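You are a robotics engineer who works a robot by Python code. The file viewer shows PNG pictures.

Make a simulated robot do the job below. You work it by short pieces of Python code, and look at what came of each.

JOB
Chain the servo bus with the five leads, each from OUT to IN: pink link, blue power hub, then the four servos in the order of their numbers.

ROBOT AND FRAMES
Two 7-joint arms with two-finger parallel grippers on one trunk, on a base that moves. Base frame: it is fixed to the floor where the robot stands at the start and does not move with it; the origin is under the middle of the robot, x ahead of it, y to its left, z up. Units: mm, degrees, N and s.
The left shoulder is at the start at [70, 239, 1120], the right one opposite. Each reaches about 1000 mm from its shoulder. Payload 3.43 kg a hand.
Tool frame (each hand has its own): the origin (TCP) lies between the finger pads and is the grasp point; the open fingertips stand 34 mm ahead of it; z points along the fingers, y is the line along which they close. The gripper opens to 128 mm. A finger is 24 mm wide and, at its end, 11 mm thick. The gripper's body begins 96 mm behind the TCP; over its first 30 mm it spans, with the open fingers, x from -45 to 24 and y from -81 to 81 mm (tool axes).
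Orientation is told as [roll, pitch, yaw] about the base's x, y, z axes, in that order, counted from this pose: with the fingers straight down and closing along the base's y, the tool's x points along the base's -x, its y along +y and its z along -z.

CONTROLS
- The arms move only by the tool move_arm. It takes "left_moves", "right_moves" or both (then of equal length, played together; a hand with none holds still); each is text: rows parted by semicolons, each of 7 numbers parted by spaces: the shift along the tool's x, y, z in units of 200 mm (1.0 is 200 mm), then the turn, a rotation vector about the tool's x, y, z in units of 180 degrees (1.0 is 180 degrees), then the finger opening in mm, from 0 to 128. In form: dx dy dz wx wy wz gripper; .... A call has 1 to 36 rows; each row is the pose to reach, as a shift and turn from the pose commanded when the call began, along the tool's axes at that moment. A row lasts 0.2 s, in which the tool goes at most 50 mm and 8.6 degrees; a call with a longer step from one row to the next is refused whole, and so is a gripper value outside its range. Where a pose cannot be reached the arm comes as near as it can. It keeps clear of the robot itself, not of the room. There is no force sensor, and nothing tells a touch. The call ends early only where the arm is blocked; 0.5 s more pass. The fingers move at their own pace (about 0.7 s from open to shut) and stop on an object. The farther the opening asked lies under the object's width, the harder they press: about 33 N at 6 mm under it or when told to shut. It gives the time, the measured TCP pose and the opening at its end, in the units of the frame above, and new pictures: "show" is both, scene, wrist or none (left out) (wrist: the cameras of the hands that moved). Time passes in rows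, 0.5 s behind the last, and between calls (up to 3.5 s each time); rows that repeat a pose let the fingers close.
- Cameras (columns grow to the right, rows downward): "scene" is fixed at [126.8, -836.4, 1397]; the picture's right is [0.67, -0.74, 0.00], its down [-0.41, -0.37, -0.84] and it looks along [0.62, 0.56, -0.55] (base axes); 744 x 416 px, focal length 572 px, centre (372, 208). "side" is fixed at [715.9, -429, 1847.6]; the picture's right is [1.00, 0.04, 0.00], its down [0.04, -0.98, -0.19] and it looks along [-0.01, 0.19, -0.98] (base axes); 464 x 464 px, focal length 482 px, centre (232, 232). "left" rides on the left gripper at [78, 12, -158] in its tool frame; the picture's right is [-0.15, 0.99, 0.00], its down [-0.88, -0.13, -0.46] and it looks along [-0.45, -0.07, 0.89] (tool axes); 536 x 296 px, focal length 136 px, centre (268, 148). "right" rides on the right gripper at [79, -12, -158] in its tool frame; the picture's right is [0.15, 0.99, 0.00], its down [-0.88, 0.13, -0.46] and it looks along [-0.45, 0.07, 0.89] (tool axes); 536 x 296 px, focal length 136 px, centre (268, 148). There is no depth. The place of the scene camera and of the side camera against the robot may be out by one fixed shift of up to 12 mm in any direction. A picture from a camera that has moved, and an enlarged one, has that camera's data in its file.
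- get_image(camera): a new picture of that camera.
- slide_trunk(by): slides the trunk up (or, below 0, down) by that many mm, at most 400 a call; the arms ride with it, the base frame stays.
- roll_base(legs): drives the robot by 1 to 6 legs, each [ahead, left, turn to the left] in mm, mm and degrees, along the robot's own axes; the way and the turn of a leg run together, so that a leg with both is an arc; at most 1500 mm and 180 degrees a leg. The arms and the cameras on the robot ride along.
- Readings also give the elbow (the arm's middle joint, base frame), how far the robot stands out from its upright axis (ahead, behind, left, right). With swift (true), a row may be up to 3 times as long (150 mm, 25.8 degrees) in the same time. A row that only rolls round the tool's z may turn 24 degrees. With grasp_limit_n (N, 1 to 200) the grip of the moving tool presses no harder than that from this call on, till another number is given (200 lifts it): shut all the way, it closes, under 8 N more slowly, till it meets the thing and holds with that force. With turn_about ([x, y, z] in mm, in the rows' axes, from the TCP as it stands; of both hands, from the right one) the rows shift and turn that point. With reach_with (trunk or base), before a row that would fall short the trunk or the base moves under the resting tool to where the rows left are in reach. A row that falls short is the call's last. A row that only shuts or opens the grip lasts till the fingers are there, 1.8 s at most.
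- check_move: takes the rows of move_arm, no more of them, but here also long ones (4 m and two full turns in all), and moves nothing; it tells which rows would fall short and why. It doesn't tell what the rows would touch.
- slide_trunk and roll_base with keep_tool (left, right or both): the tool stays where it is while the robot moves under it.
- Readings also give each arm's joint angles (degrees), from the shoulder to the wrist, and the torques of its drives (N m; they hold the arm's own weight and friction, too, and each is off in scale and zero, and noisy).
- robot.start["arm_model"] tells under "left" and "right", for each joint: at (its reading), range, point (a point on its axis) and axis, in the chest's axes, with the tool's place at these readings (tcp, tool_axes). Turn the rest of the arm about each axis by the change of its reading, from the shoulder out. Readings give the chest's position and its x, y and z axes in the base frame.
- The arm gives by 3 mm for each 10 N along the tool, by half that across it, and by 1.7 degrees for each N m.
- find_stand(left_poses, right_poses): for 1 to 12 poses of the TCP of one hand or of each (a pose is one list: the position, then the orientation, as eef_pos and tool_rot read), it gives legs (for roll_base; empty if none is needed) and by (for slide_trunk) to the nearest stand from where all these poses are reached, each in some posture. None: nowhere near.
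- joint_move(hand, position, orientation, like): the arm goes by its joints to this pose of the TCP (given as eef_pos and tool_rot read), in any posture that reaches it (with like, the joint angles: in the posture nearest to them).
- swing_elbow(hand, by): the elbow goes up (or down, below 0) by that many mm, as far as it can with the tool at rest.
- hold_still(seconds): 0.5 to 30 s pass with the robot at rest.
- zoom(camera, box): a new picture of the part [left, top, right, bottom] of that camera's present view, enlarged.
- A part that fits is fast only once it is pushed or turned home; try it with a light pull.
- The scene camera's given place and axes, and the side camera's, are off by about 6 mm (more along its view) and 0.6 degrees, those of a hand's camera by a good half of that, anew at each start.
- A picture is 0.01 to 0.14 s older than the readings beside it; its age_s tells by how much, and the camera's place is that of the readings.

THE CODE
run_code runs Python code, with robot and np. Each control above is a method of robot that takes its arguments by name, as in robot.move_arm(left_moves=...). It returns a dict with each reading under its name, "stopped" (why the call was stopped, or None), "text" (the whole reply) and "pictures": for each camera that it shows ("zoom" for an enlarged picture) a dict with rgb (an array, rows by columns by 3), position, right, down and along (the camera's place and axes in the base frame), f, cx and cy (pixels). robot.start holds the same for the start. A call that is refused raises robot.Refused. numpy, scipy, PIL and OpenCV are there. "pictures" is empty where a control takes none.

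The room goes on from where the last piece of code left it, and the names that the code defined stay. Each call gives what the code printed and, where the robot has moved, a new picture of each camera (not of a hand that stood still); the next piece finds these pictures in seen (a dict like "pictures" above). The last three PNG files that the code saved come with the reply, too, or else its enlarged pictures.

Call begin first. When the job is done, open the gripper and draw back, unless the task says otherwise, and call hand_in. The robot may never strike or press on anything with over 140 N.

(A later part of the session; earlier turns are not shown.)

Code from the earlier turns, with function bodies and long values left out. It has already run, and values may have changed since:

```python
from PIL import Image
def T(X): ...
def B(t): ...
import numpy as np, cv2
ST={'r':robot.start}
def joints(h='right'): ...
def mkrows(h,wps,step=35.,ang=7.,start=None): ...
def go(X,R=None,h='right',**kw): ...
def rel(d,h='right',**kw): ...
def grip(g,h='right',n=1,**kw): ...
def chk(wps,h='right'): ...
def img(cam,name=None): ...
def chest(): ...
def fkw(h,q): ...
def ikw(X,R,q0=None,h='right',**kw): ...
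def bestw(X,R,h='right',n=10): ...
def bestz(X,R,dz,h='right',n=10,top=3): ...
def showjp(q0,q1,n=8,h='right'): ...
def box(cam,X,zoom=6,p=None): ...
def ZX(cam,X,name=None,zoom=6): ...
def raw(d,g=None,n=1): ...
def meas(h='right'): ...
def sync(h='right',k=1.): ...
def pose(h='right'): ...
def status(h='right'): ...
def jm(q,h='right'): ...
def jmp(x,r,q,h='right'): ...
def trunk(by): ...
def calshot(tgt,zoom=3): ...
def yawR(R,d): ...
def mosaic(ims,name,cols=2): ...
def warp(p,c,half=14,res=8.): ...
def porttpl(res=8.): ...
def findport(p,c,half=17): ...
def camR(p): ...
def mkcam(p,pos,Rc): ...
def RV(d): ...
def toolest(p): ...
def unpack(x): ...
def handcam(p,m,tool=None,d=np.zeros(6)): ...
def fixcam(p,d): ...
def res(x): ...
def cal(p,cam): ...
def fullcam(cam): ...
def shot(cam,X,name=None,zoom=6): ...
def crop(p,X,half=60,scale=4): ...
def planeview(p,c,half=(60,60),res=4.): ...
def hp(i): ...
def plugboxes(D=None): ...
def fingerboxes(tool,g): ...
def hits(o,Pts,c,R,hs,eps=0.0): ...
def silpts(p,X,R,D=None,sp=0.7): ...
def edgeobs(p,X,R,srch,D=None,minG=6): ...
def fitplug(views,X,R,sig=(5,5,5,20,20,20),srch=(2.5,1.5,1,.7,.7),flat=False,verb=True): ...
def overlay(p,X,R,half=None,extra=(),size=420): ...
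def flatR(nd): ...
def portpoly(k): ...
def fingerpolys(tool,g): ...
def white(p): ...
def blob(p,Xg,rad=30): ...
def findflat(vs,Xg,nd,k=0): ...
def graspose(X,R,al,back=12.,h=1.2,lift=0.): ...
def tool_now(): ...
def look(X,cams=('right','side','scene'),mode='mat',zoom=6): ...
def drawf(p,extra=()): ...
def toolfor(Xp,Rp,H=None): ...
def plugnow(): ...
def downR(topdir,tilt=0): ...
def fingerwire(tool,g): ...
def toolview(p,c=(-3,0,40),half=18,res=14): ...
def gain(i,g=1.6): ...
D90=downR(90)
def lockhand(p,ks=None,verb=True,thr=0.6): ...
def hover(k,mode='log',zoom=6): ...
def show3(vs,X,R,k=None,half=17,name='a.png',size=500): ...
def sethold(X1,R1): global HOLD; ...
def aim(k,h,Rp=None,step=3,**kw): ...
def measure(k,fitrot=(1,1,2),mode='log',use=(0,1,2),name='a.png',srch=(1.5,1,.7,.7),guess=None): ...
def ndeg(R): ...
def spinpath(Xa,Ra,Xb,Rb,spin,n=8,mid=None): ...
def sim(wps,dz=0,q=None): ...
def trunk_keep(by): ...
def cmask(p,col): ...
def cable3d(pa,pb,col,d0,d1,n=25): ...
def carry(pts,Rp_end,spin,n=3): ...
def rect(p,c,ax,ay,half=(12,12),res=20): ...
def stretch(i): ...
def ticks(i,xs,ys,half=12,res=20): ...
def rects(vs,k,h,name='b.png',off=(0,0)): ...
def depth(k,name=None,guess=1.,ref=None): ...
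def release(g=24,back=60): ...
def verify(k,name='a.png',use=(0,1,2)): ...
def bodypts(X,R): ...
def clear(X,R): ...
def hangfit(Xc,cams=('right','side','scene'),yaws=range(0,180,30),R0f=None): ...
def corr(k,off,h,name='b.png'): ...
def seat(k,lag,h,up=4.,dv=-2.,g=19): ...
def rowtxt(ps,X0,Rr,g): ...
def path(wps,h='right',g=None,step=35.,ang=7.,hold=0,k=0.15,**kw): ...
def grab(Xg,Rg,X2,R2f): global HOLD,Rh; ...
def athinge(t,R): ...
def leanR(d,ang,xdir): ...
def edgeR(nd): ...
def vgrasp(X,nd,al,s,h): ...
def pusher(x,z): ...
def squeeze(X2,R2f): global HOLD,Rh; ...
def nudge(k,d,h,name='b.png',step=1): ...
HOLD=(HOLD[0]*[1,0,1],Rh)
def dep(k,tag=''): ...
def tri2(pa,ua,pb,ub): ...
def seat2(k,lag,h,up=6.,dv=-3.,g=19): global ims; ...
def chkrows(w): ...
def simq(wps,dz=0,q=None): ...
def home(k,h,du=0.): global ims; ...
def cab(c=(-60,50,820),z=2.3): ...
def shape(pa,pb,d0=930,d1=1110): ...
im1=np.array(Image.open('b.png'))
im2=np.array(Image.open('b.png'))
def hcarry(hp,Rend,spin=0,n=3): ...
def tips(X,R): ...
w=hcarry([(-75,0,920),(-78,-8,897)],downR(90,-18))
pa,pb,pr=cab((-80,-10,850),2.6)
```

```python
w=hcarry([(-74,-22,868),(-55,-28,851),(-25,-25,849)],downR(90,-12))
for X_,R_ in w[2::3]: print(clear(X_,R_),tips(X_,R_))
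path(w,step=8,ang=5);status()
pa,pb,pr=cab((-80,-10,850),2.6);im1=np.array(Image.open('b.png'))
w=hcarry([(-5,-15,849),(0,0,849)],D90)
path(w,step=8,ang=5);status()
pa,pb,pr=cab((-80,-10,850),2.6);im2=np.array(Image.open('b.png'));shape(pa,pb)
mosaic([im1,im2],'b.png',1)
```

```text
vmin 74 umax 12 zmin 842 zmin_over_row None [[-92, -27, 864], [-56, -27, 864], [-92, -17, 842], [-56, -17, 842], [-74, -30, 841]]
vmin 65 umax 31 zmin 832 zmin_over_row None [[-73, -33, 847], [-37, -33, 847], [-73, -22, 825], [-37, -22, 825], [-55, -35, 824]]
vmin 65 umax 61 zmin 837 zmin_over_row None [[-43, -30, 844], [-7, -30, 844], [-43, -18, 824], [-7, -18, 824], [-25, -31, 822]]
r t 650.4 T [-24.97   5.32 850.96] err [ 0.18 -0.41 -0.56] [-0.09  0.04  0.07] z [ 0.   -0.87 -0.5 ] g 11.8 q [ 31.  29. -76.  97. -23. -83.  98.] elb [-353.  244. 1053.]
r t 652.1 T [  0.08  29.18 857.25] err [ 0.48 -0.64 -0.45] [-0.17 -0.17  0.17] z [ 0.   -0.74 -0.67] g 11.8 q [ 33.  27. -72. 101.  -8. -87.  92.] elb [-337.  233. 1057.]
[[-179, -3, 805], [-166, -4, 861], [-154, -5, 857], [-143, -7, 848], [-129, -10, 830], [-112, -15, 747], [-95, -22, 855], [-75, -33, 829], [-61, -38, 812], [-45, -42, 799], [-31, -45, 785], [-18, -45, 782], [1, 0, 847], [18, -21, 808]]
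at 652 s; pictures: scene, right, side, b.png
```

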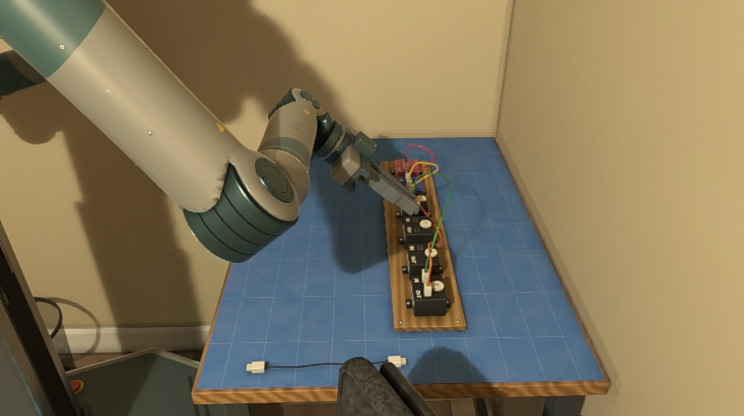

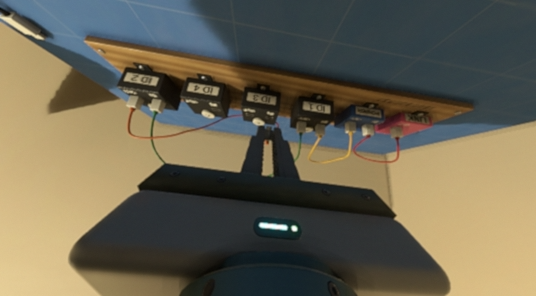

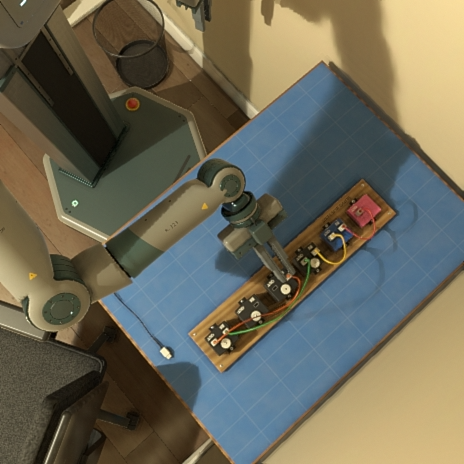

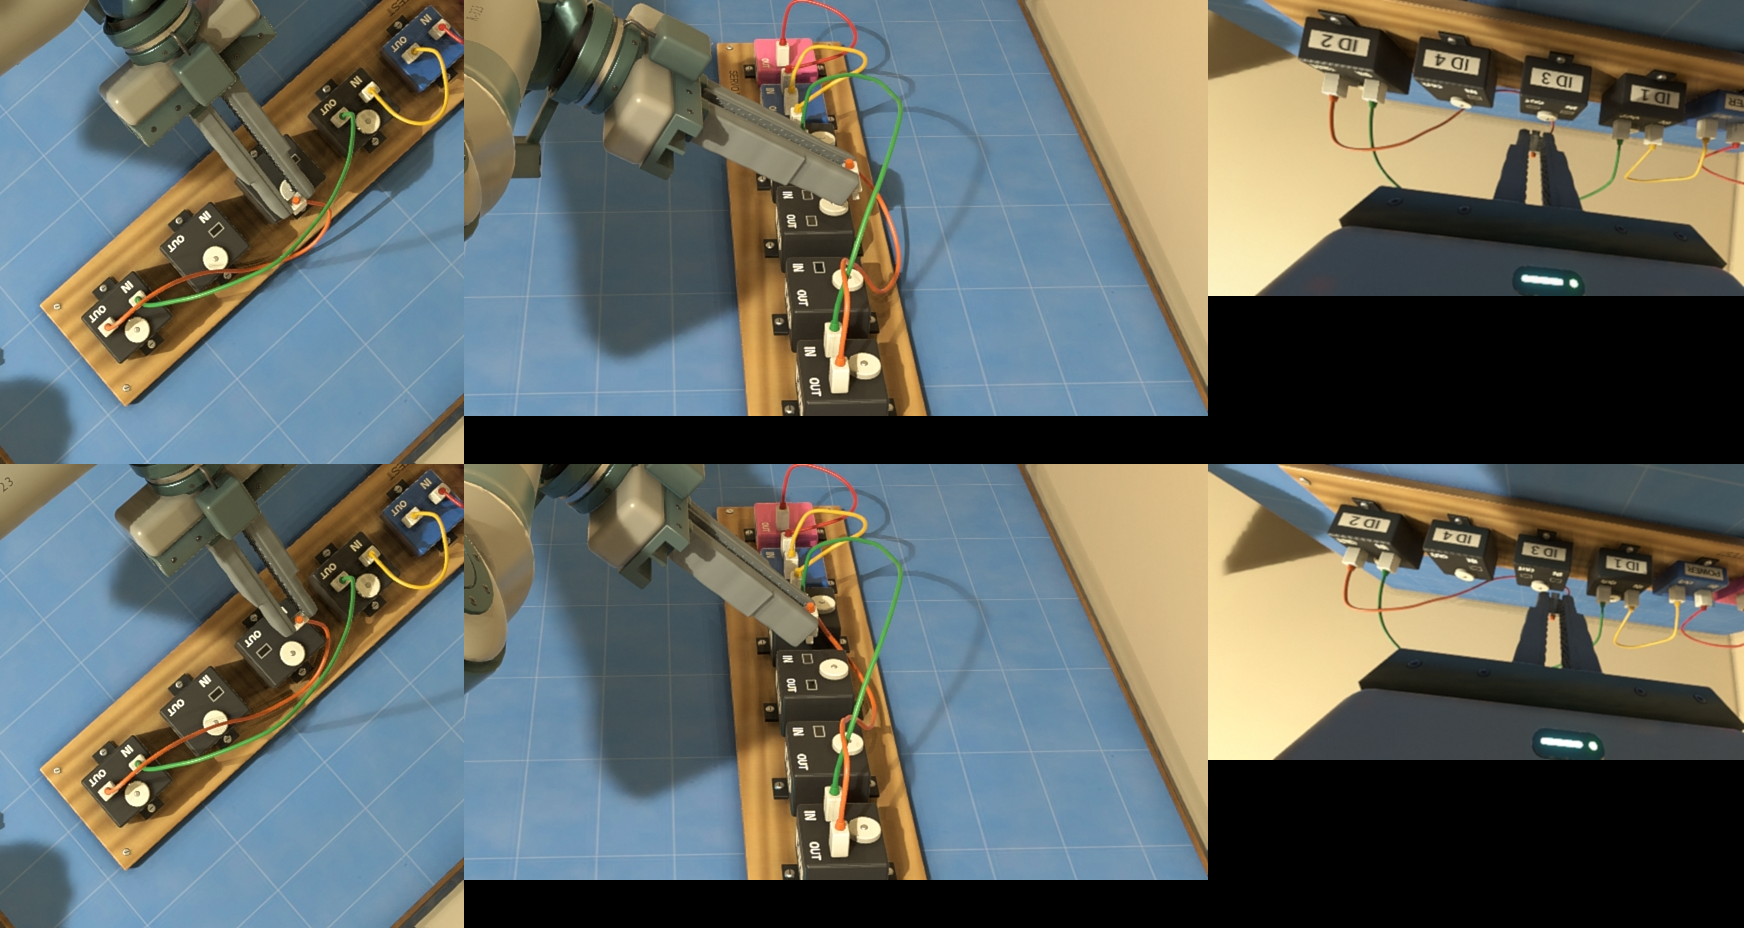

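```python
k='B_in'
aim(k,14,step=3);status()
X1,R1=measure(k,fitrot=(1,1,3),srch=(2.5,1.5,1,.7,.7));rects(ST['vs'],k,14)
```

```text
r t 653.2 T [ -0.    29.3  849.04] err [-0.38  0.14 -2.54] [-0.2  -0.27  0.17] z [-0.   -0.74 -0.67] g 11.8 q [ 33.  27. -72. 100.  -9. -86.  92.] elb [-337.  235. 1054.]
lock [('B_out', 0.76), ('B_in', 0.63)] tool-cmd [ 0.43 -0.24 -0.97] res 0.054
plug [  0.63   0.61 818.83] n [ 0.02 -0.01 -1.  ] w [-1.    0.   -0.02]  right:22/0.04/-0.00 side:49/0.08/-0.08 scene:45/0.09/0.01
cmd [ 0.  0. 14.] offset [ 0.63  0.61 13.12] tip [0.74 0.54 6.12] tq [17.27, 1.87, 5.29, 6.1, -0.85, 0.02, 0.08]
at 653 s; pictures: scene, right, side, a.png, b.png
```

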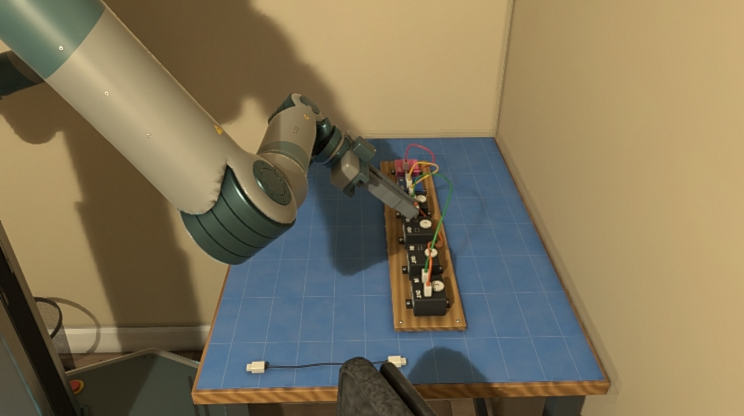

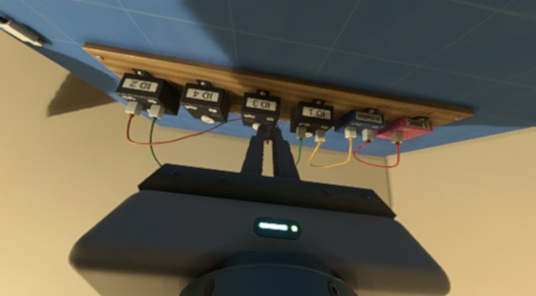

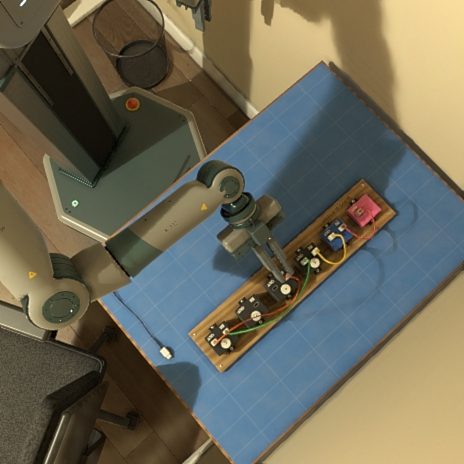

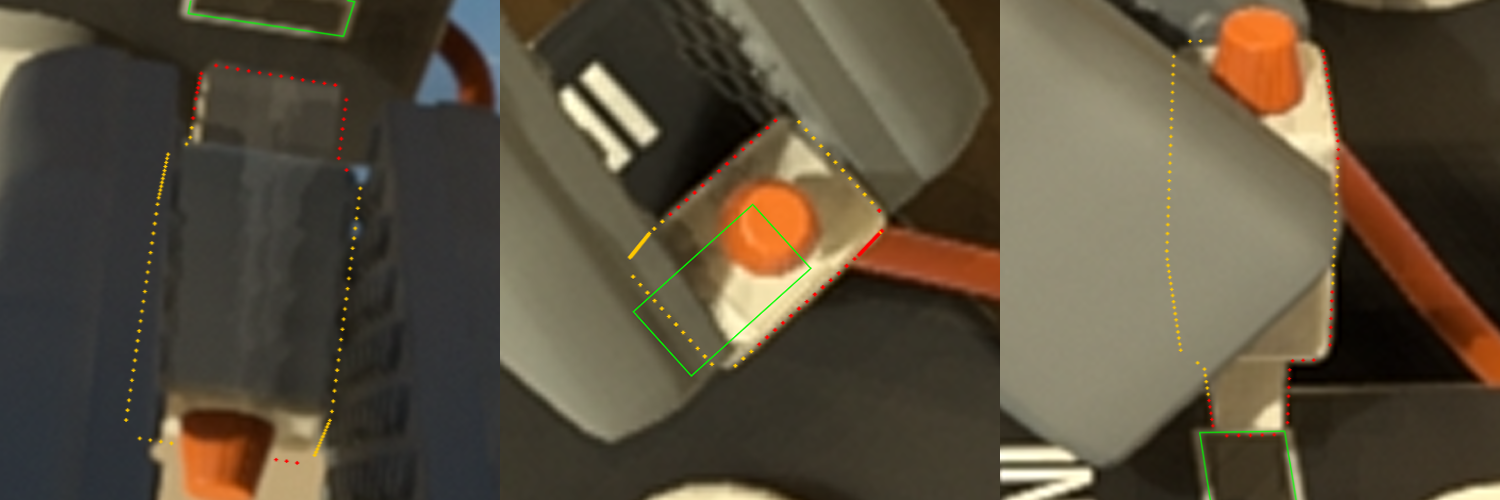

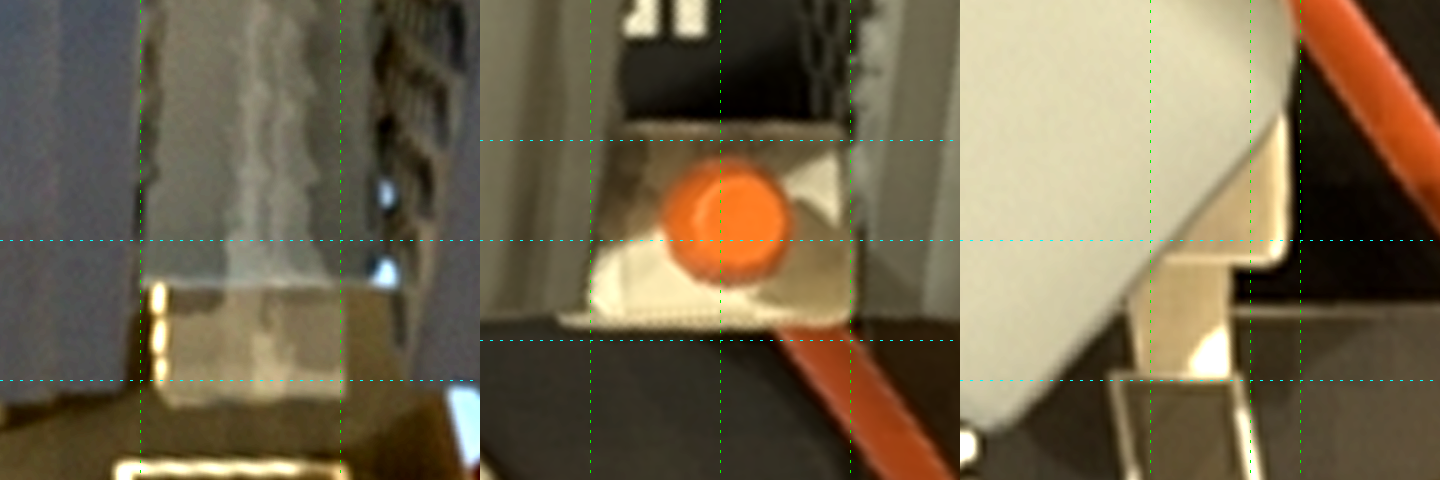

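```python
corr(k,[0.55,0.7,13.6],8.3);status()
```

```text
lock [('B_out', 0.71)] tool-cmd [-0.3  -0.55  0.08] res 0.012
r t 653.9 T [ -0.55  28.6  843.74] err [-0.5  -0.59 -1.14] [-0.1 -0.2  0.2] z [-0.   -0.74 -0.67] g 11.8 q [ 32.  27. -72. 100.  -9. -86.  92.] elb [-336.  236. 1056.]
at 654 s; pictures: scene, right, side, b.png
```

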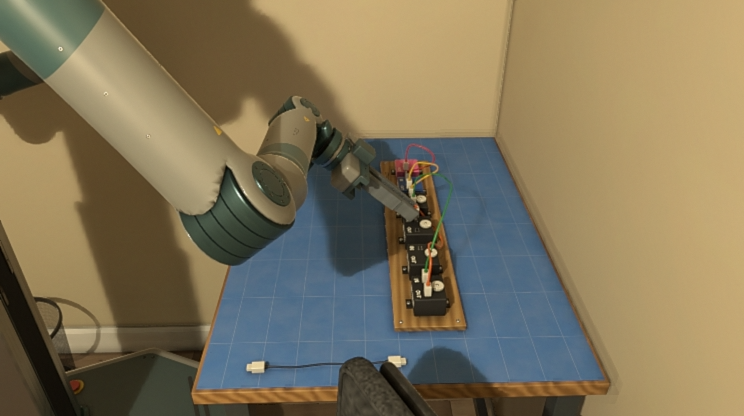

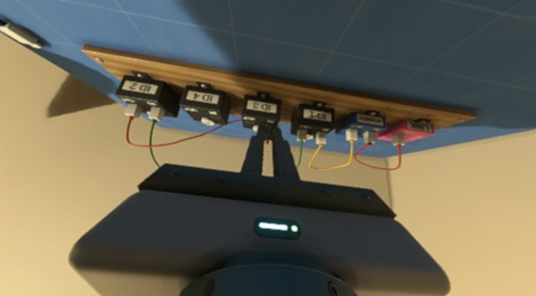

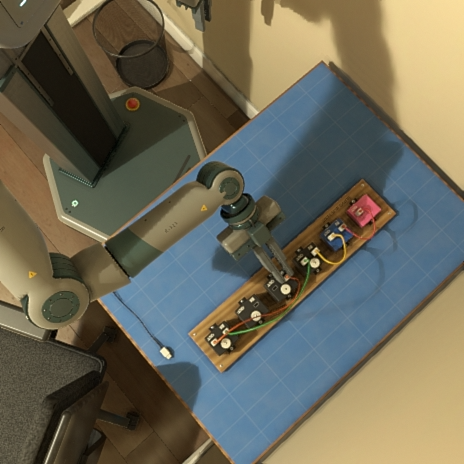

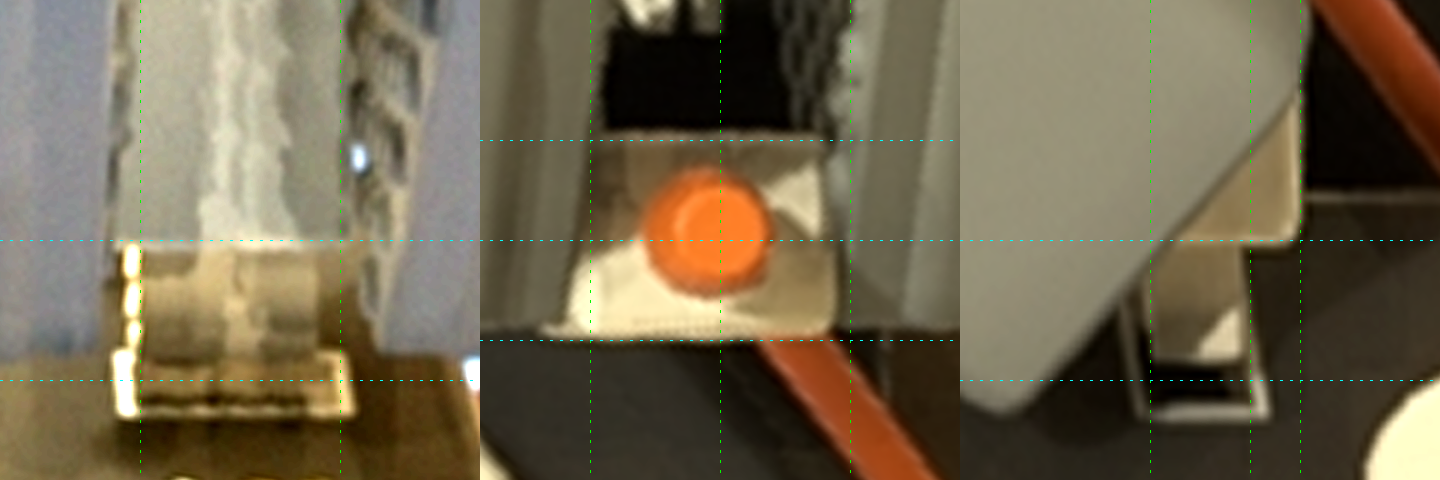

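```python
nudge(k,[0.45,0,-1.2],7.8);status()
```

```text
lock [('B_out', 0.74)] tool-cmd [-1.26 -0.33  0.23] res 0.006
tq [16.54, 0.67, 5.14, 6.34, -0.61, -0.04, 0.13]
r t 654.6 T [ -0.1   28.6  842.54] err [-2.23 -0.2   0.56] [-0.1 -0.2  0.1] z [-0.   -0.74 -0.67] g 11.8 q [ 32.  27. -72.  99. -10. -85.  92.] elb [-336.  238. 1053.]
at 655 s; pictures: scene, side, b.png
```

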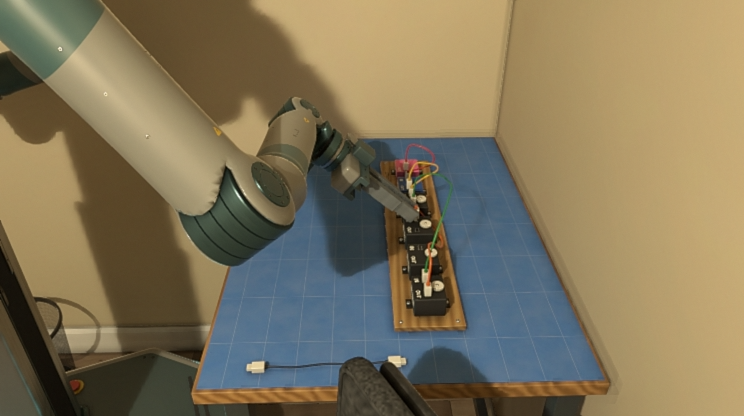

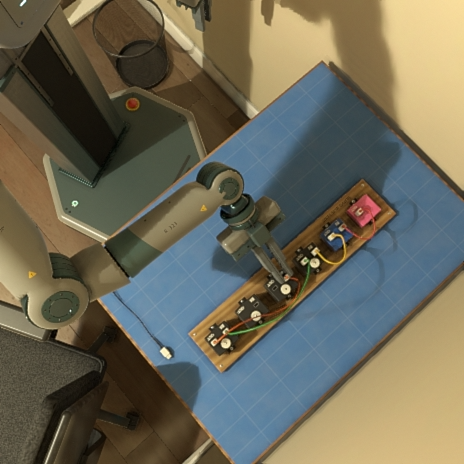

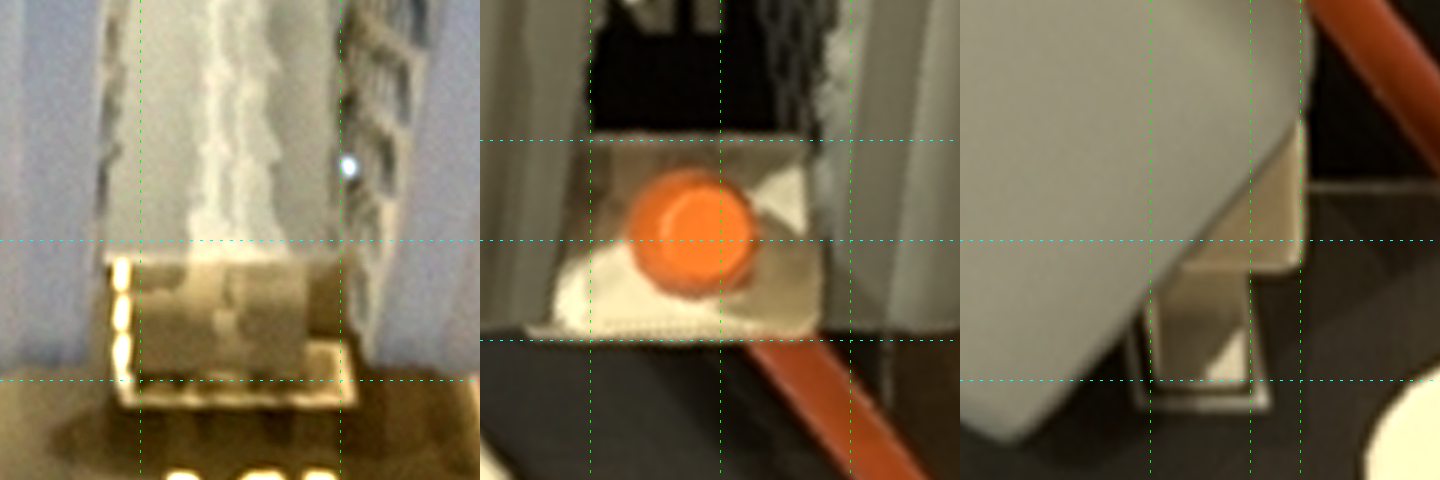

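```python
nudge(k,[0.4,0,0],7.8);status()
```

```text
lock [('B_out', 0.77)] tool-cmd [-0.   -0.18  0.17] res 0.009
tq [18.96, 1.47, 6.36, 7.45, -1.08, 0.13, 0.1]
r t 655.6 T [  0.3   28.6  842.54] err [-0.38  0.14 -1.34] [ 0.4  -0.07  0.05] z [-0.   -0.74 -0.67] g 11.8 q [ 32.  27. -72.  99.  -9. -85.  92.] elb [-333.  237. 1052.]
at 656 s; pictures: scene, side, b.png
```

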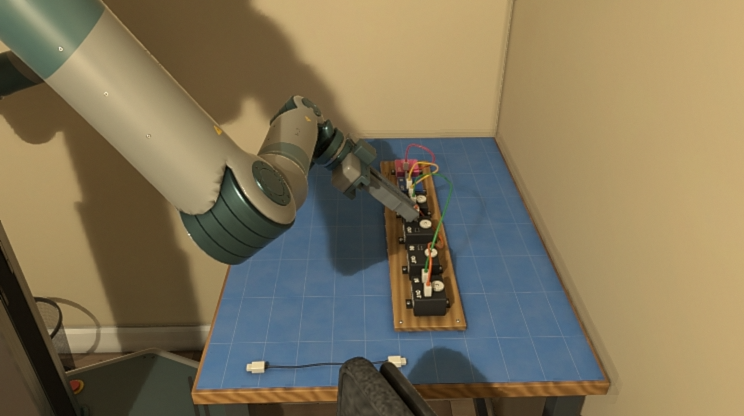

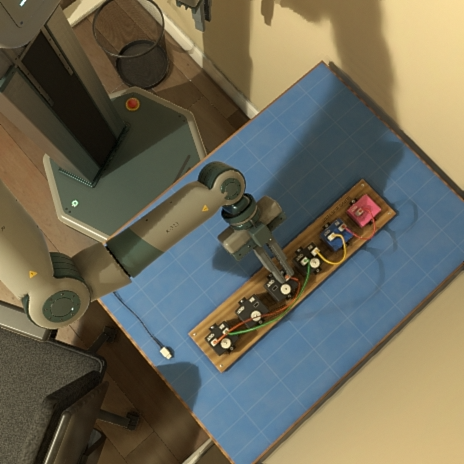

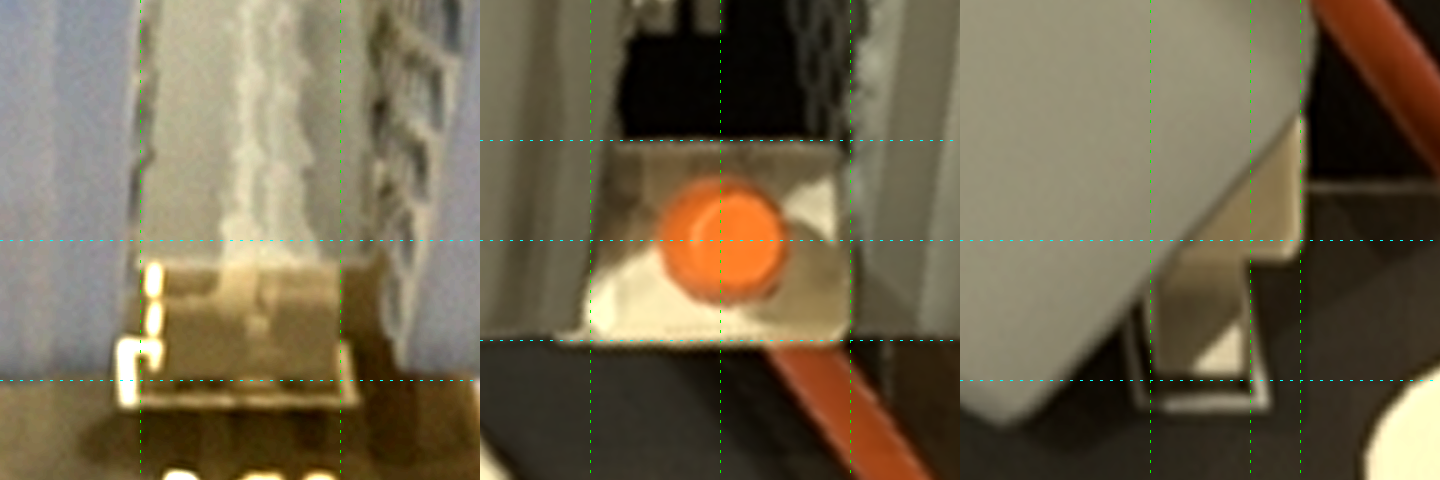

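```python
nudge(k,[0,0,-4.5],3.5,name='a.png');status()
nudge(k,[0,0,-4.5],0,name='b.png');status()
```

```text
lock [('B_out', 0.65)] tool-cmd [ 0.42 -0.66  2.48] res 0.048
tq [15.48, 0.78, 4.67, 4.78, -0.02, 0.6, 0.1]
r t 657.2 T [  0.3   28.6  838.04] err [0.61 0.17 2.66] [-0.3  -0.13  0.02] z [-0.   -0.74 -0.67] g 11.8 q [ 32.  27. -72.  99. -10. -85.  92.] elb [-332.  240. 1054.]
no ports
tq [13.39, -0.38, 3.82, 4.38, 0.6, 0.85, 0.17]
r t 658.5 T [  0.3   28.6  833.54] err [-0.31  0.36  5.56] [-0.3  -0.13 -0.08] z [-0.   -0.74 -0.67] g 11.8 q [ 32.  26. -72.  98. -10. -85.  92.] elb [-331.  238. 1050.]
at 659 s; pictures: scene, right, side, a.png, b.png
```

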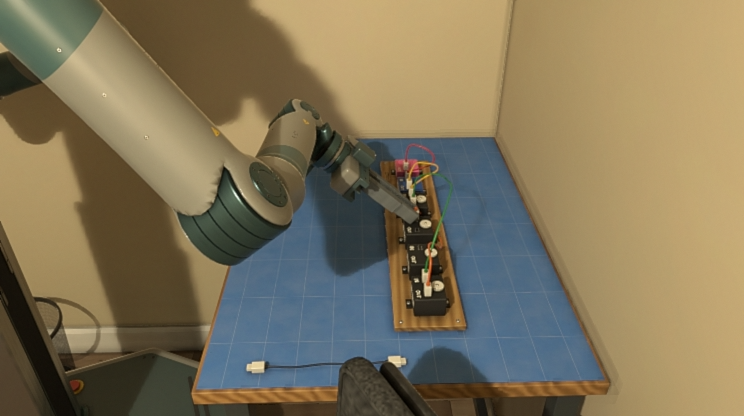

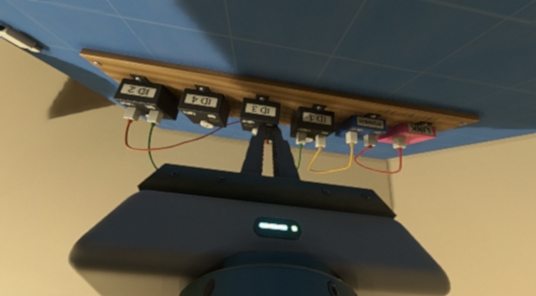

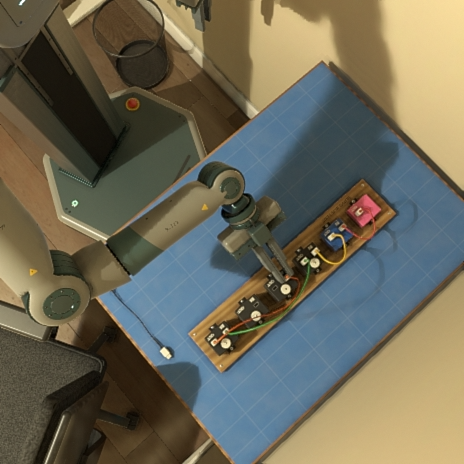

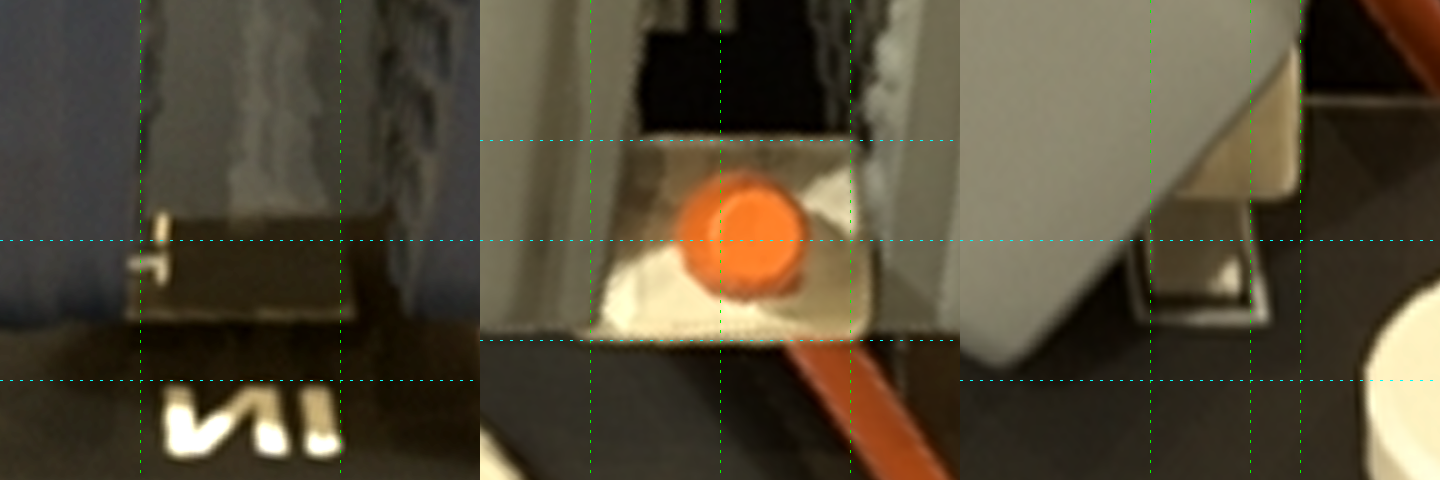

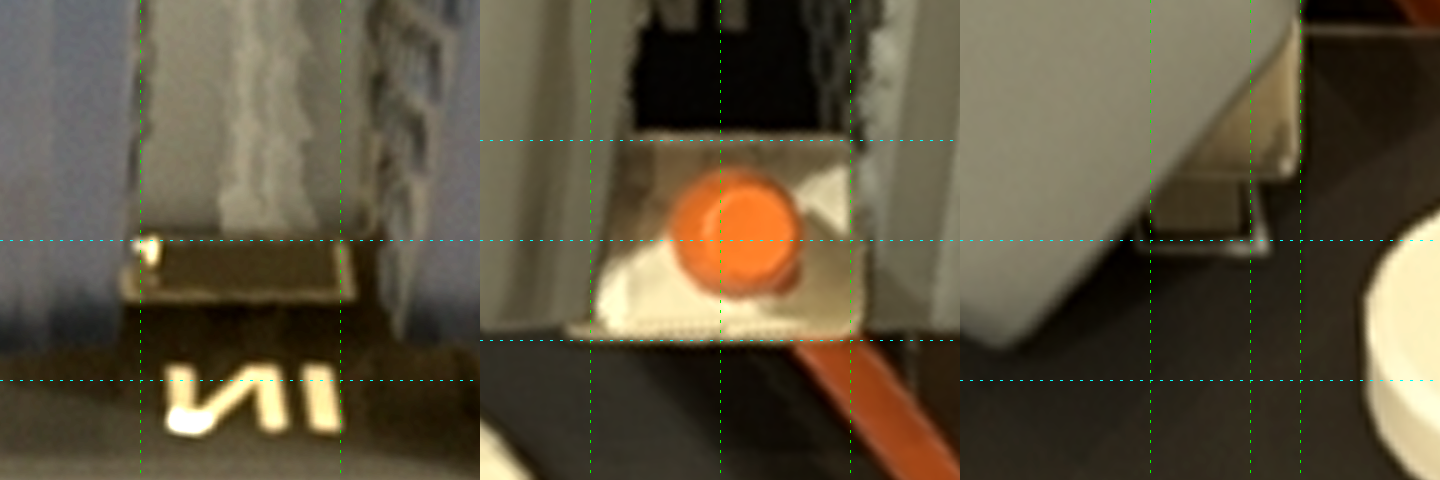

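```python
rel([-0.3,0,-1.5],step=1.5,k=0)
ims=[];dep(k,'start')
rel([0,0,5.5],step=2,k=0);grip(16.5);dep(k,'open')
rel([0,-4,6],step=2,k=0);dep(k,'moved');grip(0);dep(k,'regripped');status()
im=np.array(Image.open('t.png'))[:,:,:3];mosaic(ims,'b.png',2)
```

```text
no ports
start tq [12.66, 0.09, 3.39, 3.82, 1.13, 0.95, 0.09] lag [0.3 0.9 4.6]
lock [('B_out', 0.71)] tool-cmd [-0.07 -0.48  1.35] res 0.009
open tq [17.7, 0.46, 5.91, 6.57, -0.62, -0.09, 0.09] lag [0.1 0.1 1.4]
lock [('B_out', 0.78)] tool-cmd [-0.37 -0.58  0.2 ] res 0.003
moved tq [18.85, 1.84, 5.58, 6.99, -0.67, -0.01, 0.0] lag [-0.8 -1.  -0.8]
lock [('B_out', 0.78)] tool-cmd [-0.46 -1.09  0.45] res 0.003
regripped tq [18.7, 0.15, 6.04, 8.48, -1.11, 0.06, 0.1] lag [-0.8 -1.1 -0.4]
r t 663.1 T [  0.    24.6  843.54] err [-0.79 -1.11 -0.44] [ 0.2  -0.07  0.05] z [-0.   -0.74 -0.67] g 11.9 q [ 33.  27. -72.  99.  -8. -85.  92.] elb [-334.  234. 1056.]
at 663 s; pictures: scene, right, side, t.png, b.png
```

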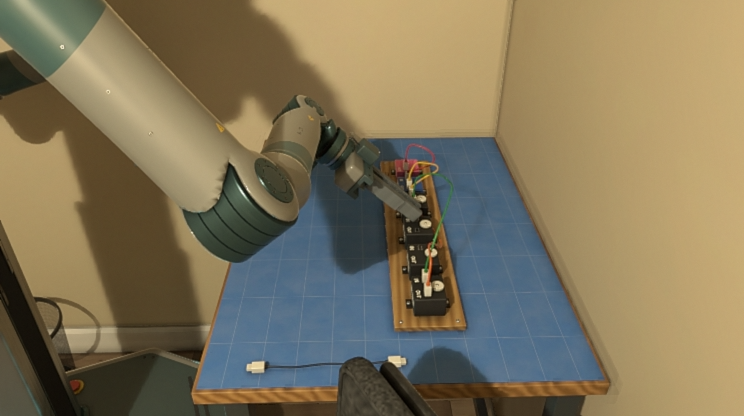

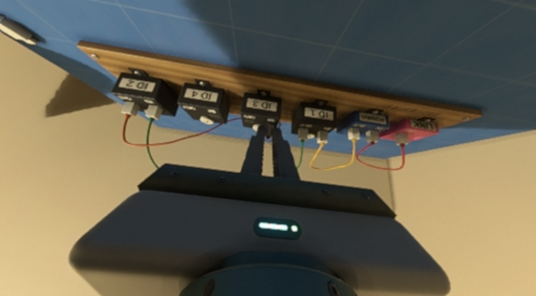

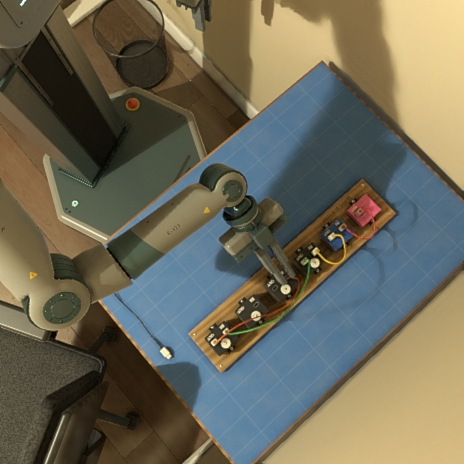

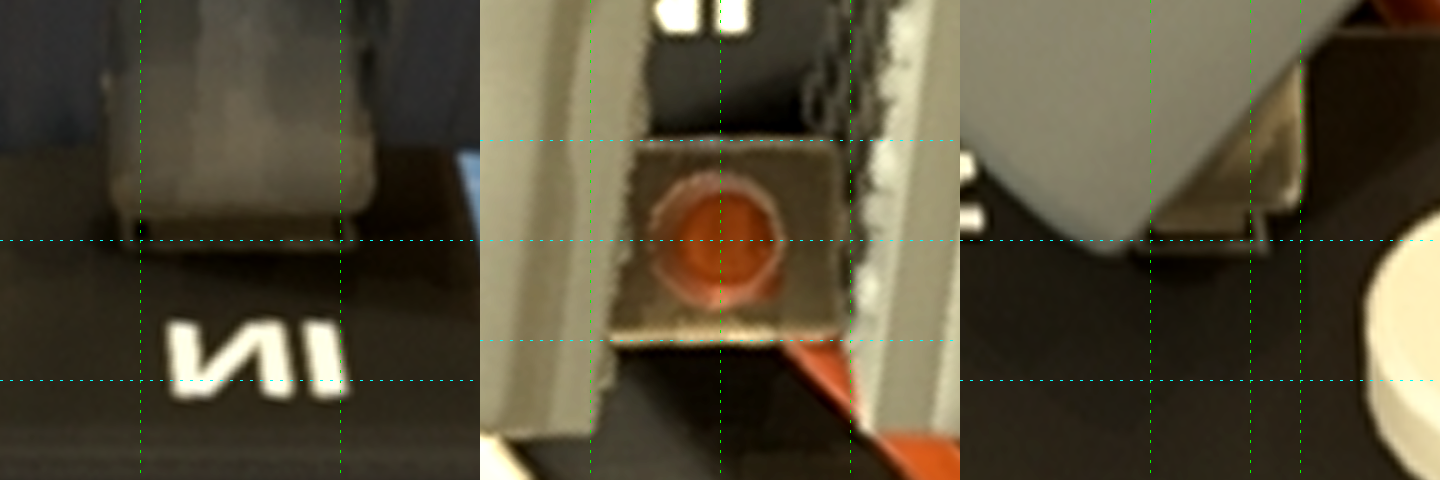

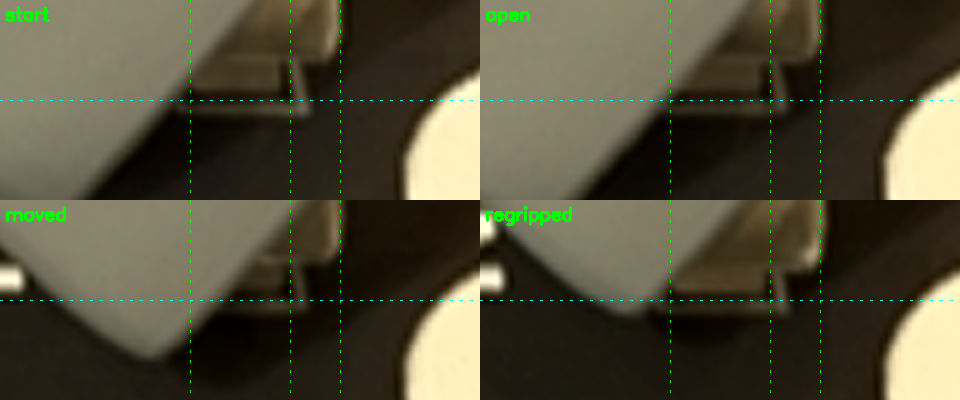

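```python
home(k,2.6)
```

```text
no ports
half tq [13.71, -2.34, 3.04, 6.82, 0.63, 1.16, 0.21] lag [-0.5 -0.6  3.9]
no ports
pushed tq [9.01, -0.82, 0.65, 4.09, 2.46, 1.41, 0.19] lag [-0.4  1.   9.8]
lock [('B_out', 0.81)] tool-cmd [ 0.11 -0.5  -0.53] res 0.03
pulled tq [17.72, 0.79, 6.45, 8.72, -1.08, -0.18, 0.08] lag [ 0.1 -1.5  0.5]
no ports
pushed again tq [7.66, -0.24, 0.8, 4.11, 2.46, 0.74, 0.17] lag [-0.1 -0.1  9. ]
lock [('B_out', 0.68)] tool-cmd [ 0.04 -0.92  1.17] res 0.036
eased tq [14.03, 0.98, 3.81, 7.02, 0.69, 0.06, 0.13] lag [-0.1 -0.4  1.2]
r t 669.9 T [  0.    24.6  839.94] err [-0.1  -0.38  1.16] [-0.4  -0.07  0.05] z [-0.   -0.74 -0.67] g 11.8 q [ 33.  27. -73.  98.  -9. -85.  93.] elb [-335.  235. 1055.]
at 670 s; pictures: scene, right, side, t.png, b.png, a.png
```

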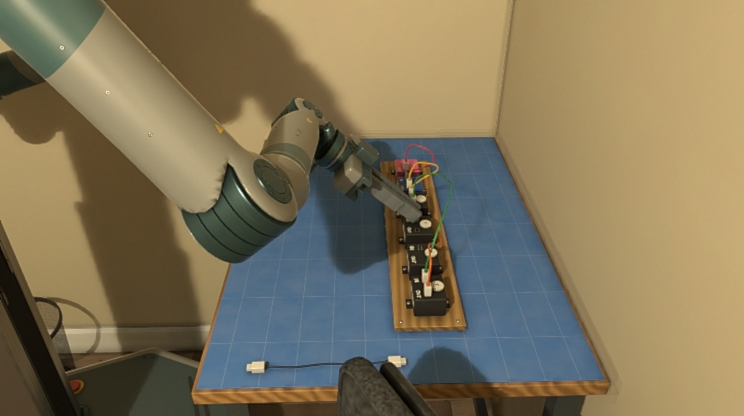

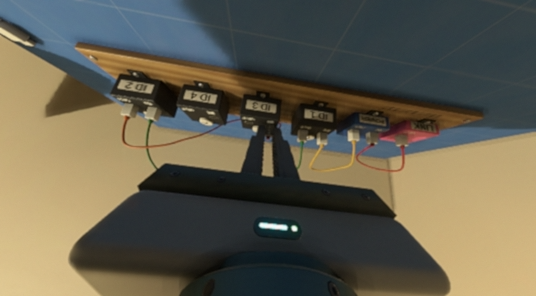

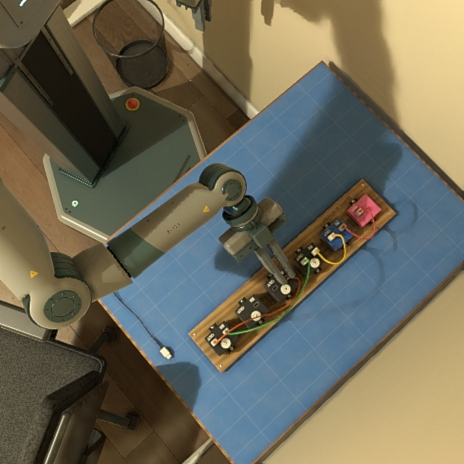

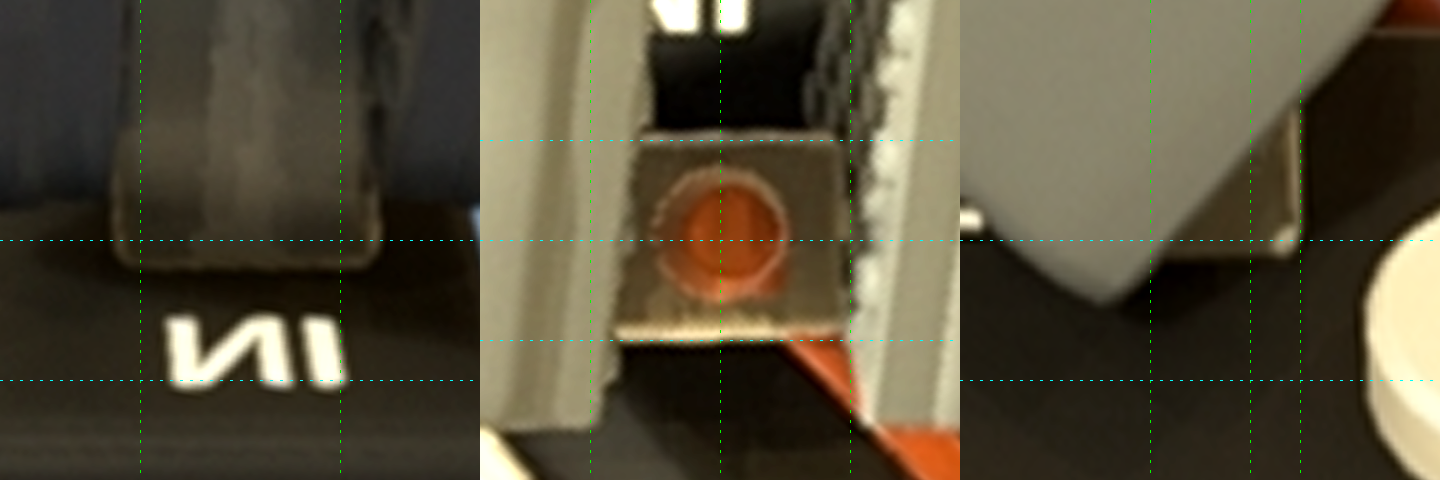

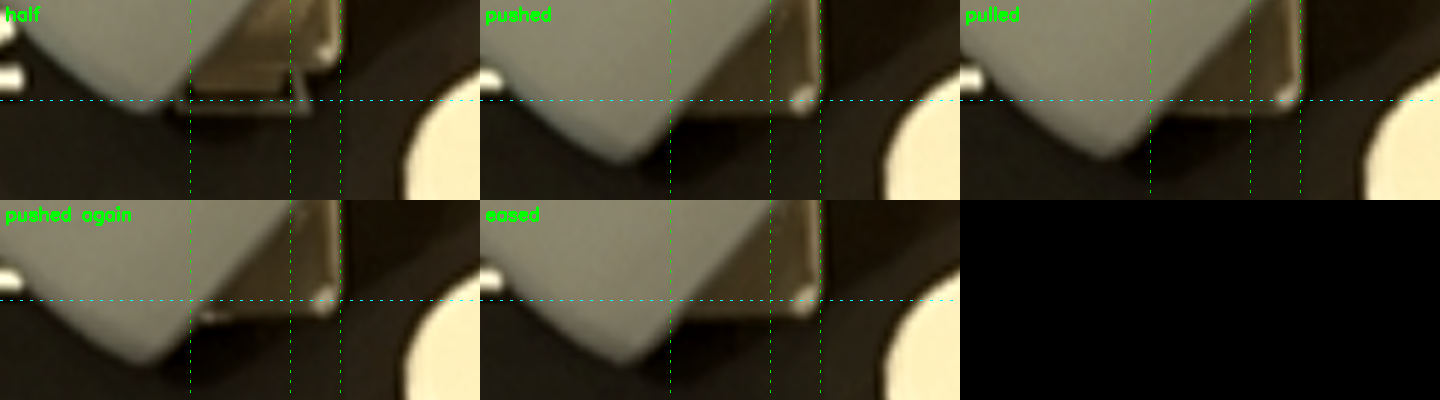

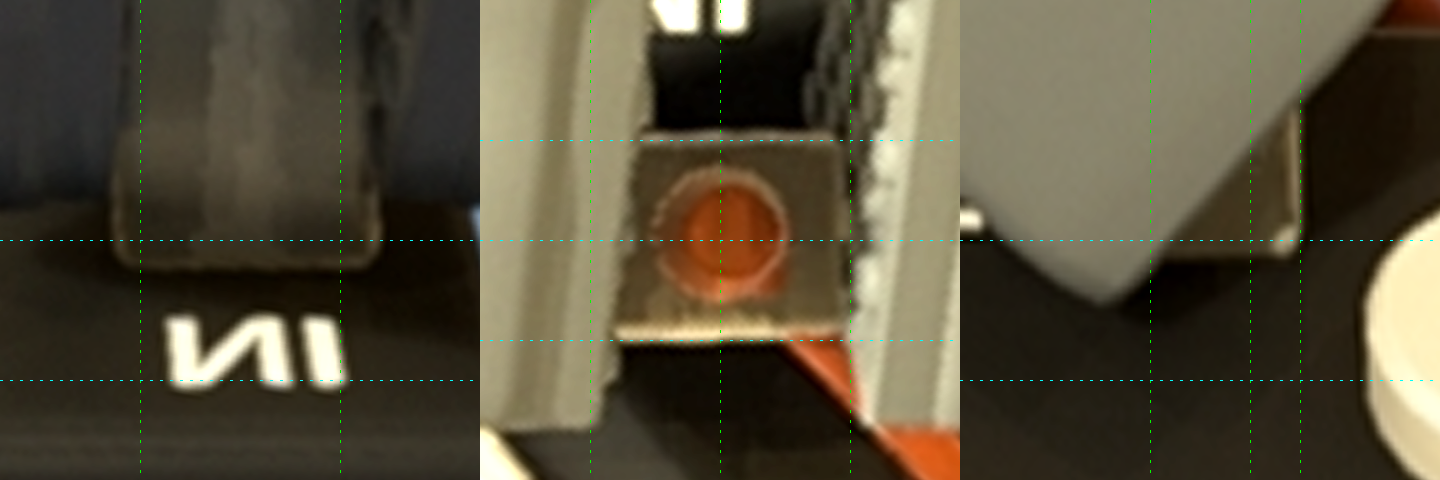

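```python
rel([0,0,0.7],step=1,k=0);grip(20);X,R=pose();go(X-R[:,2]*70+[0,0,3],R,step=10);status()
verify('D_out',use=(1,2));verify('B_in')
pa,pb,pr=cab((-80,-10,830),3);shape(pa,pb)
```

```text
r t 673.8 T [ -0.27  76.65 890.45] err [-1.54  0.21 -0.15] [-0.   -0.11  0.1 ] z [ 0.   -0.74 -0.67] g 19.7 q [ 32.  28. -73. 111. -10. -97.  91.] elb [-337.  239. 1052.]
no ports
plug [-202.04   -0.02  805.34] n [-0.01 -0.01 -1.  ] w [-1.   -0.01  0.01]  side:74/0.06/0.01 scene:62/0.04/-0.01
D_out [-0.01 -0.02 -0.37]
lock [('B_out', 0.81)] tool-cmd [-0.15  0.07 -0.43] res 0.042
plug [  0.14  -0.07 805.37] n [-0.01 -0.02 -1.  ] w [-1.   -0.    0.01]  right:77/0.10/-0.06 side:102/0.08/-0.02 scene:66/0.08/-0.07
B_in [ 0.14 -0.07 -0.34]
[[-186, -4, 810], [-173, -3, 866], [-162, -4, 859], [-152, -5, 859], [-142, -7, 846], [-132, -9, 833], [-121, -13, 759], [-110, -17, 745], [-101, -21, 851], [-88, -27, 812], [-78, -33, 820], [-67, -37, 808], [-55, -41, 795], [-43, -44, 784], [-19, -46, 771], [-8, -44, 772], [-1, -16, 918], [1, 0, 825]]
at 674 s; pictures: scene, right, side, a.png, b.png
```

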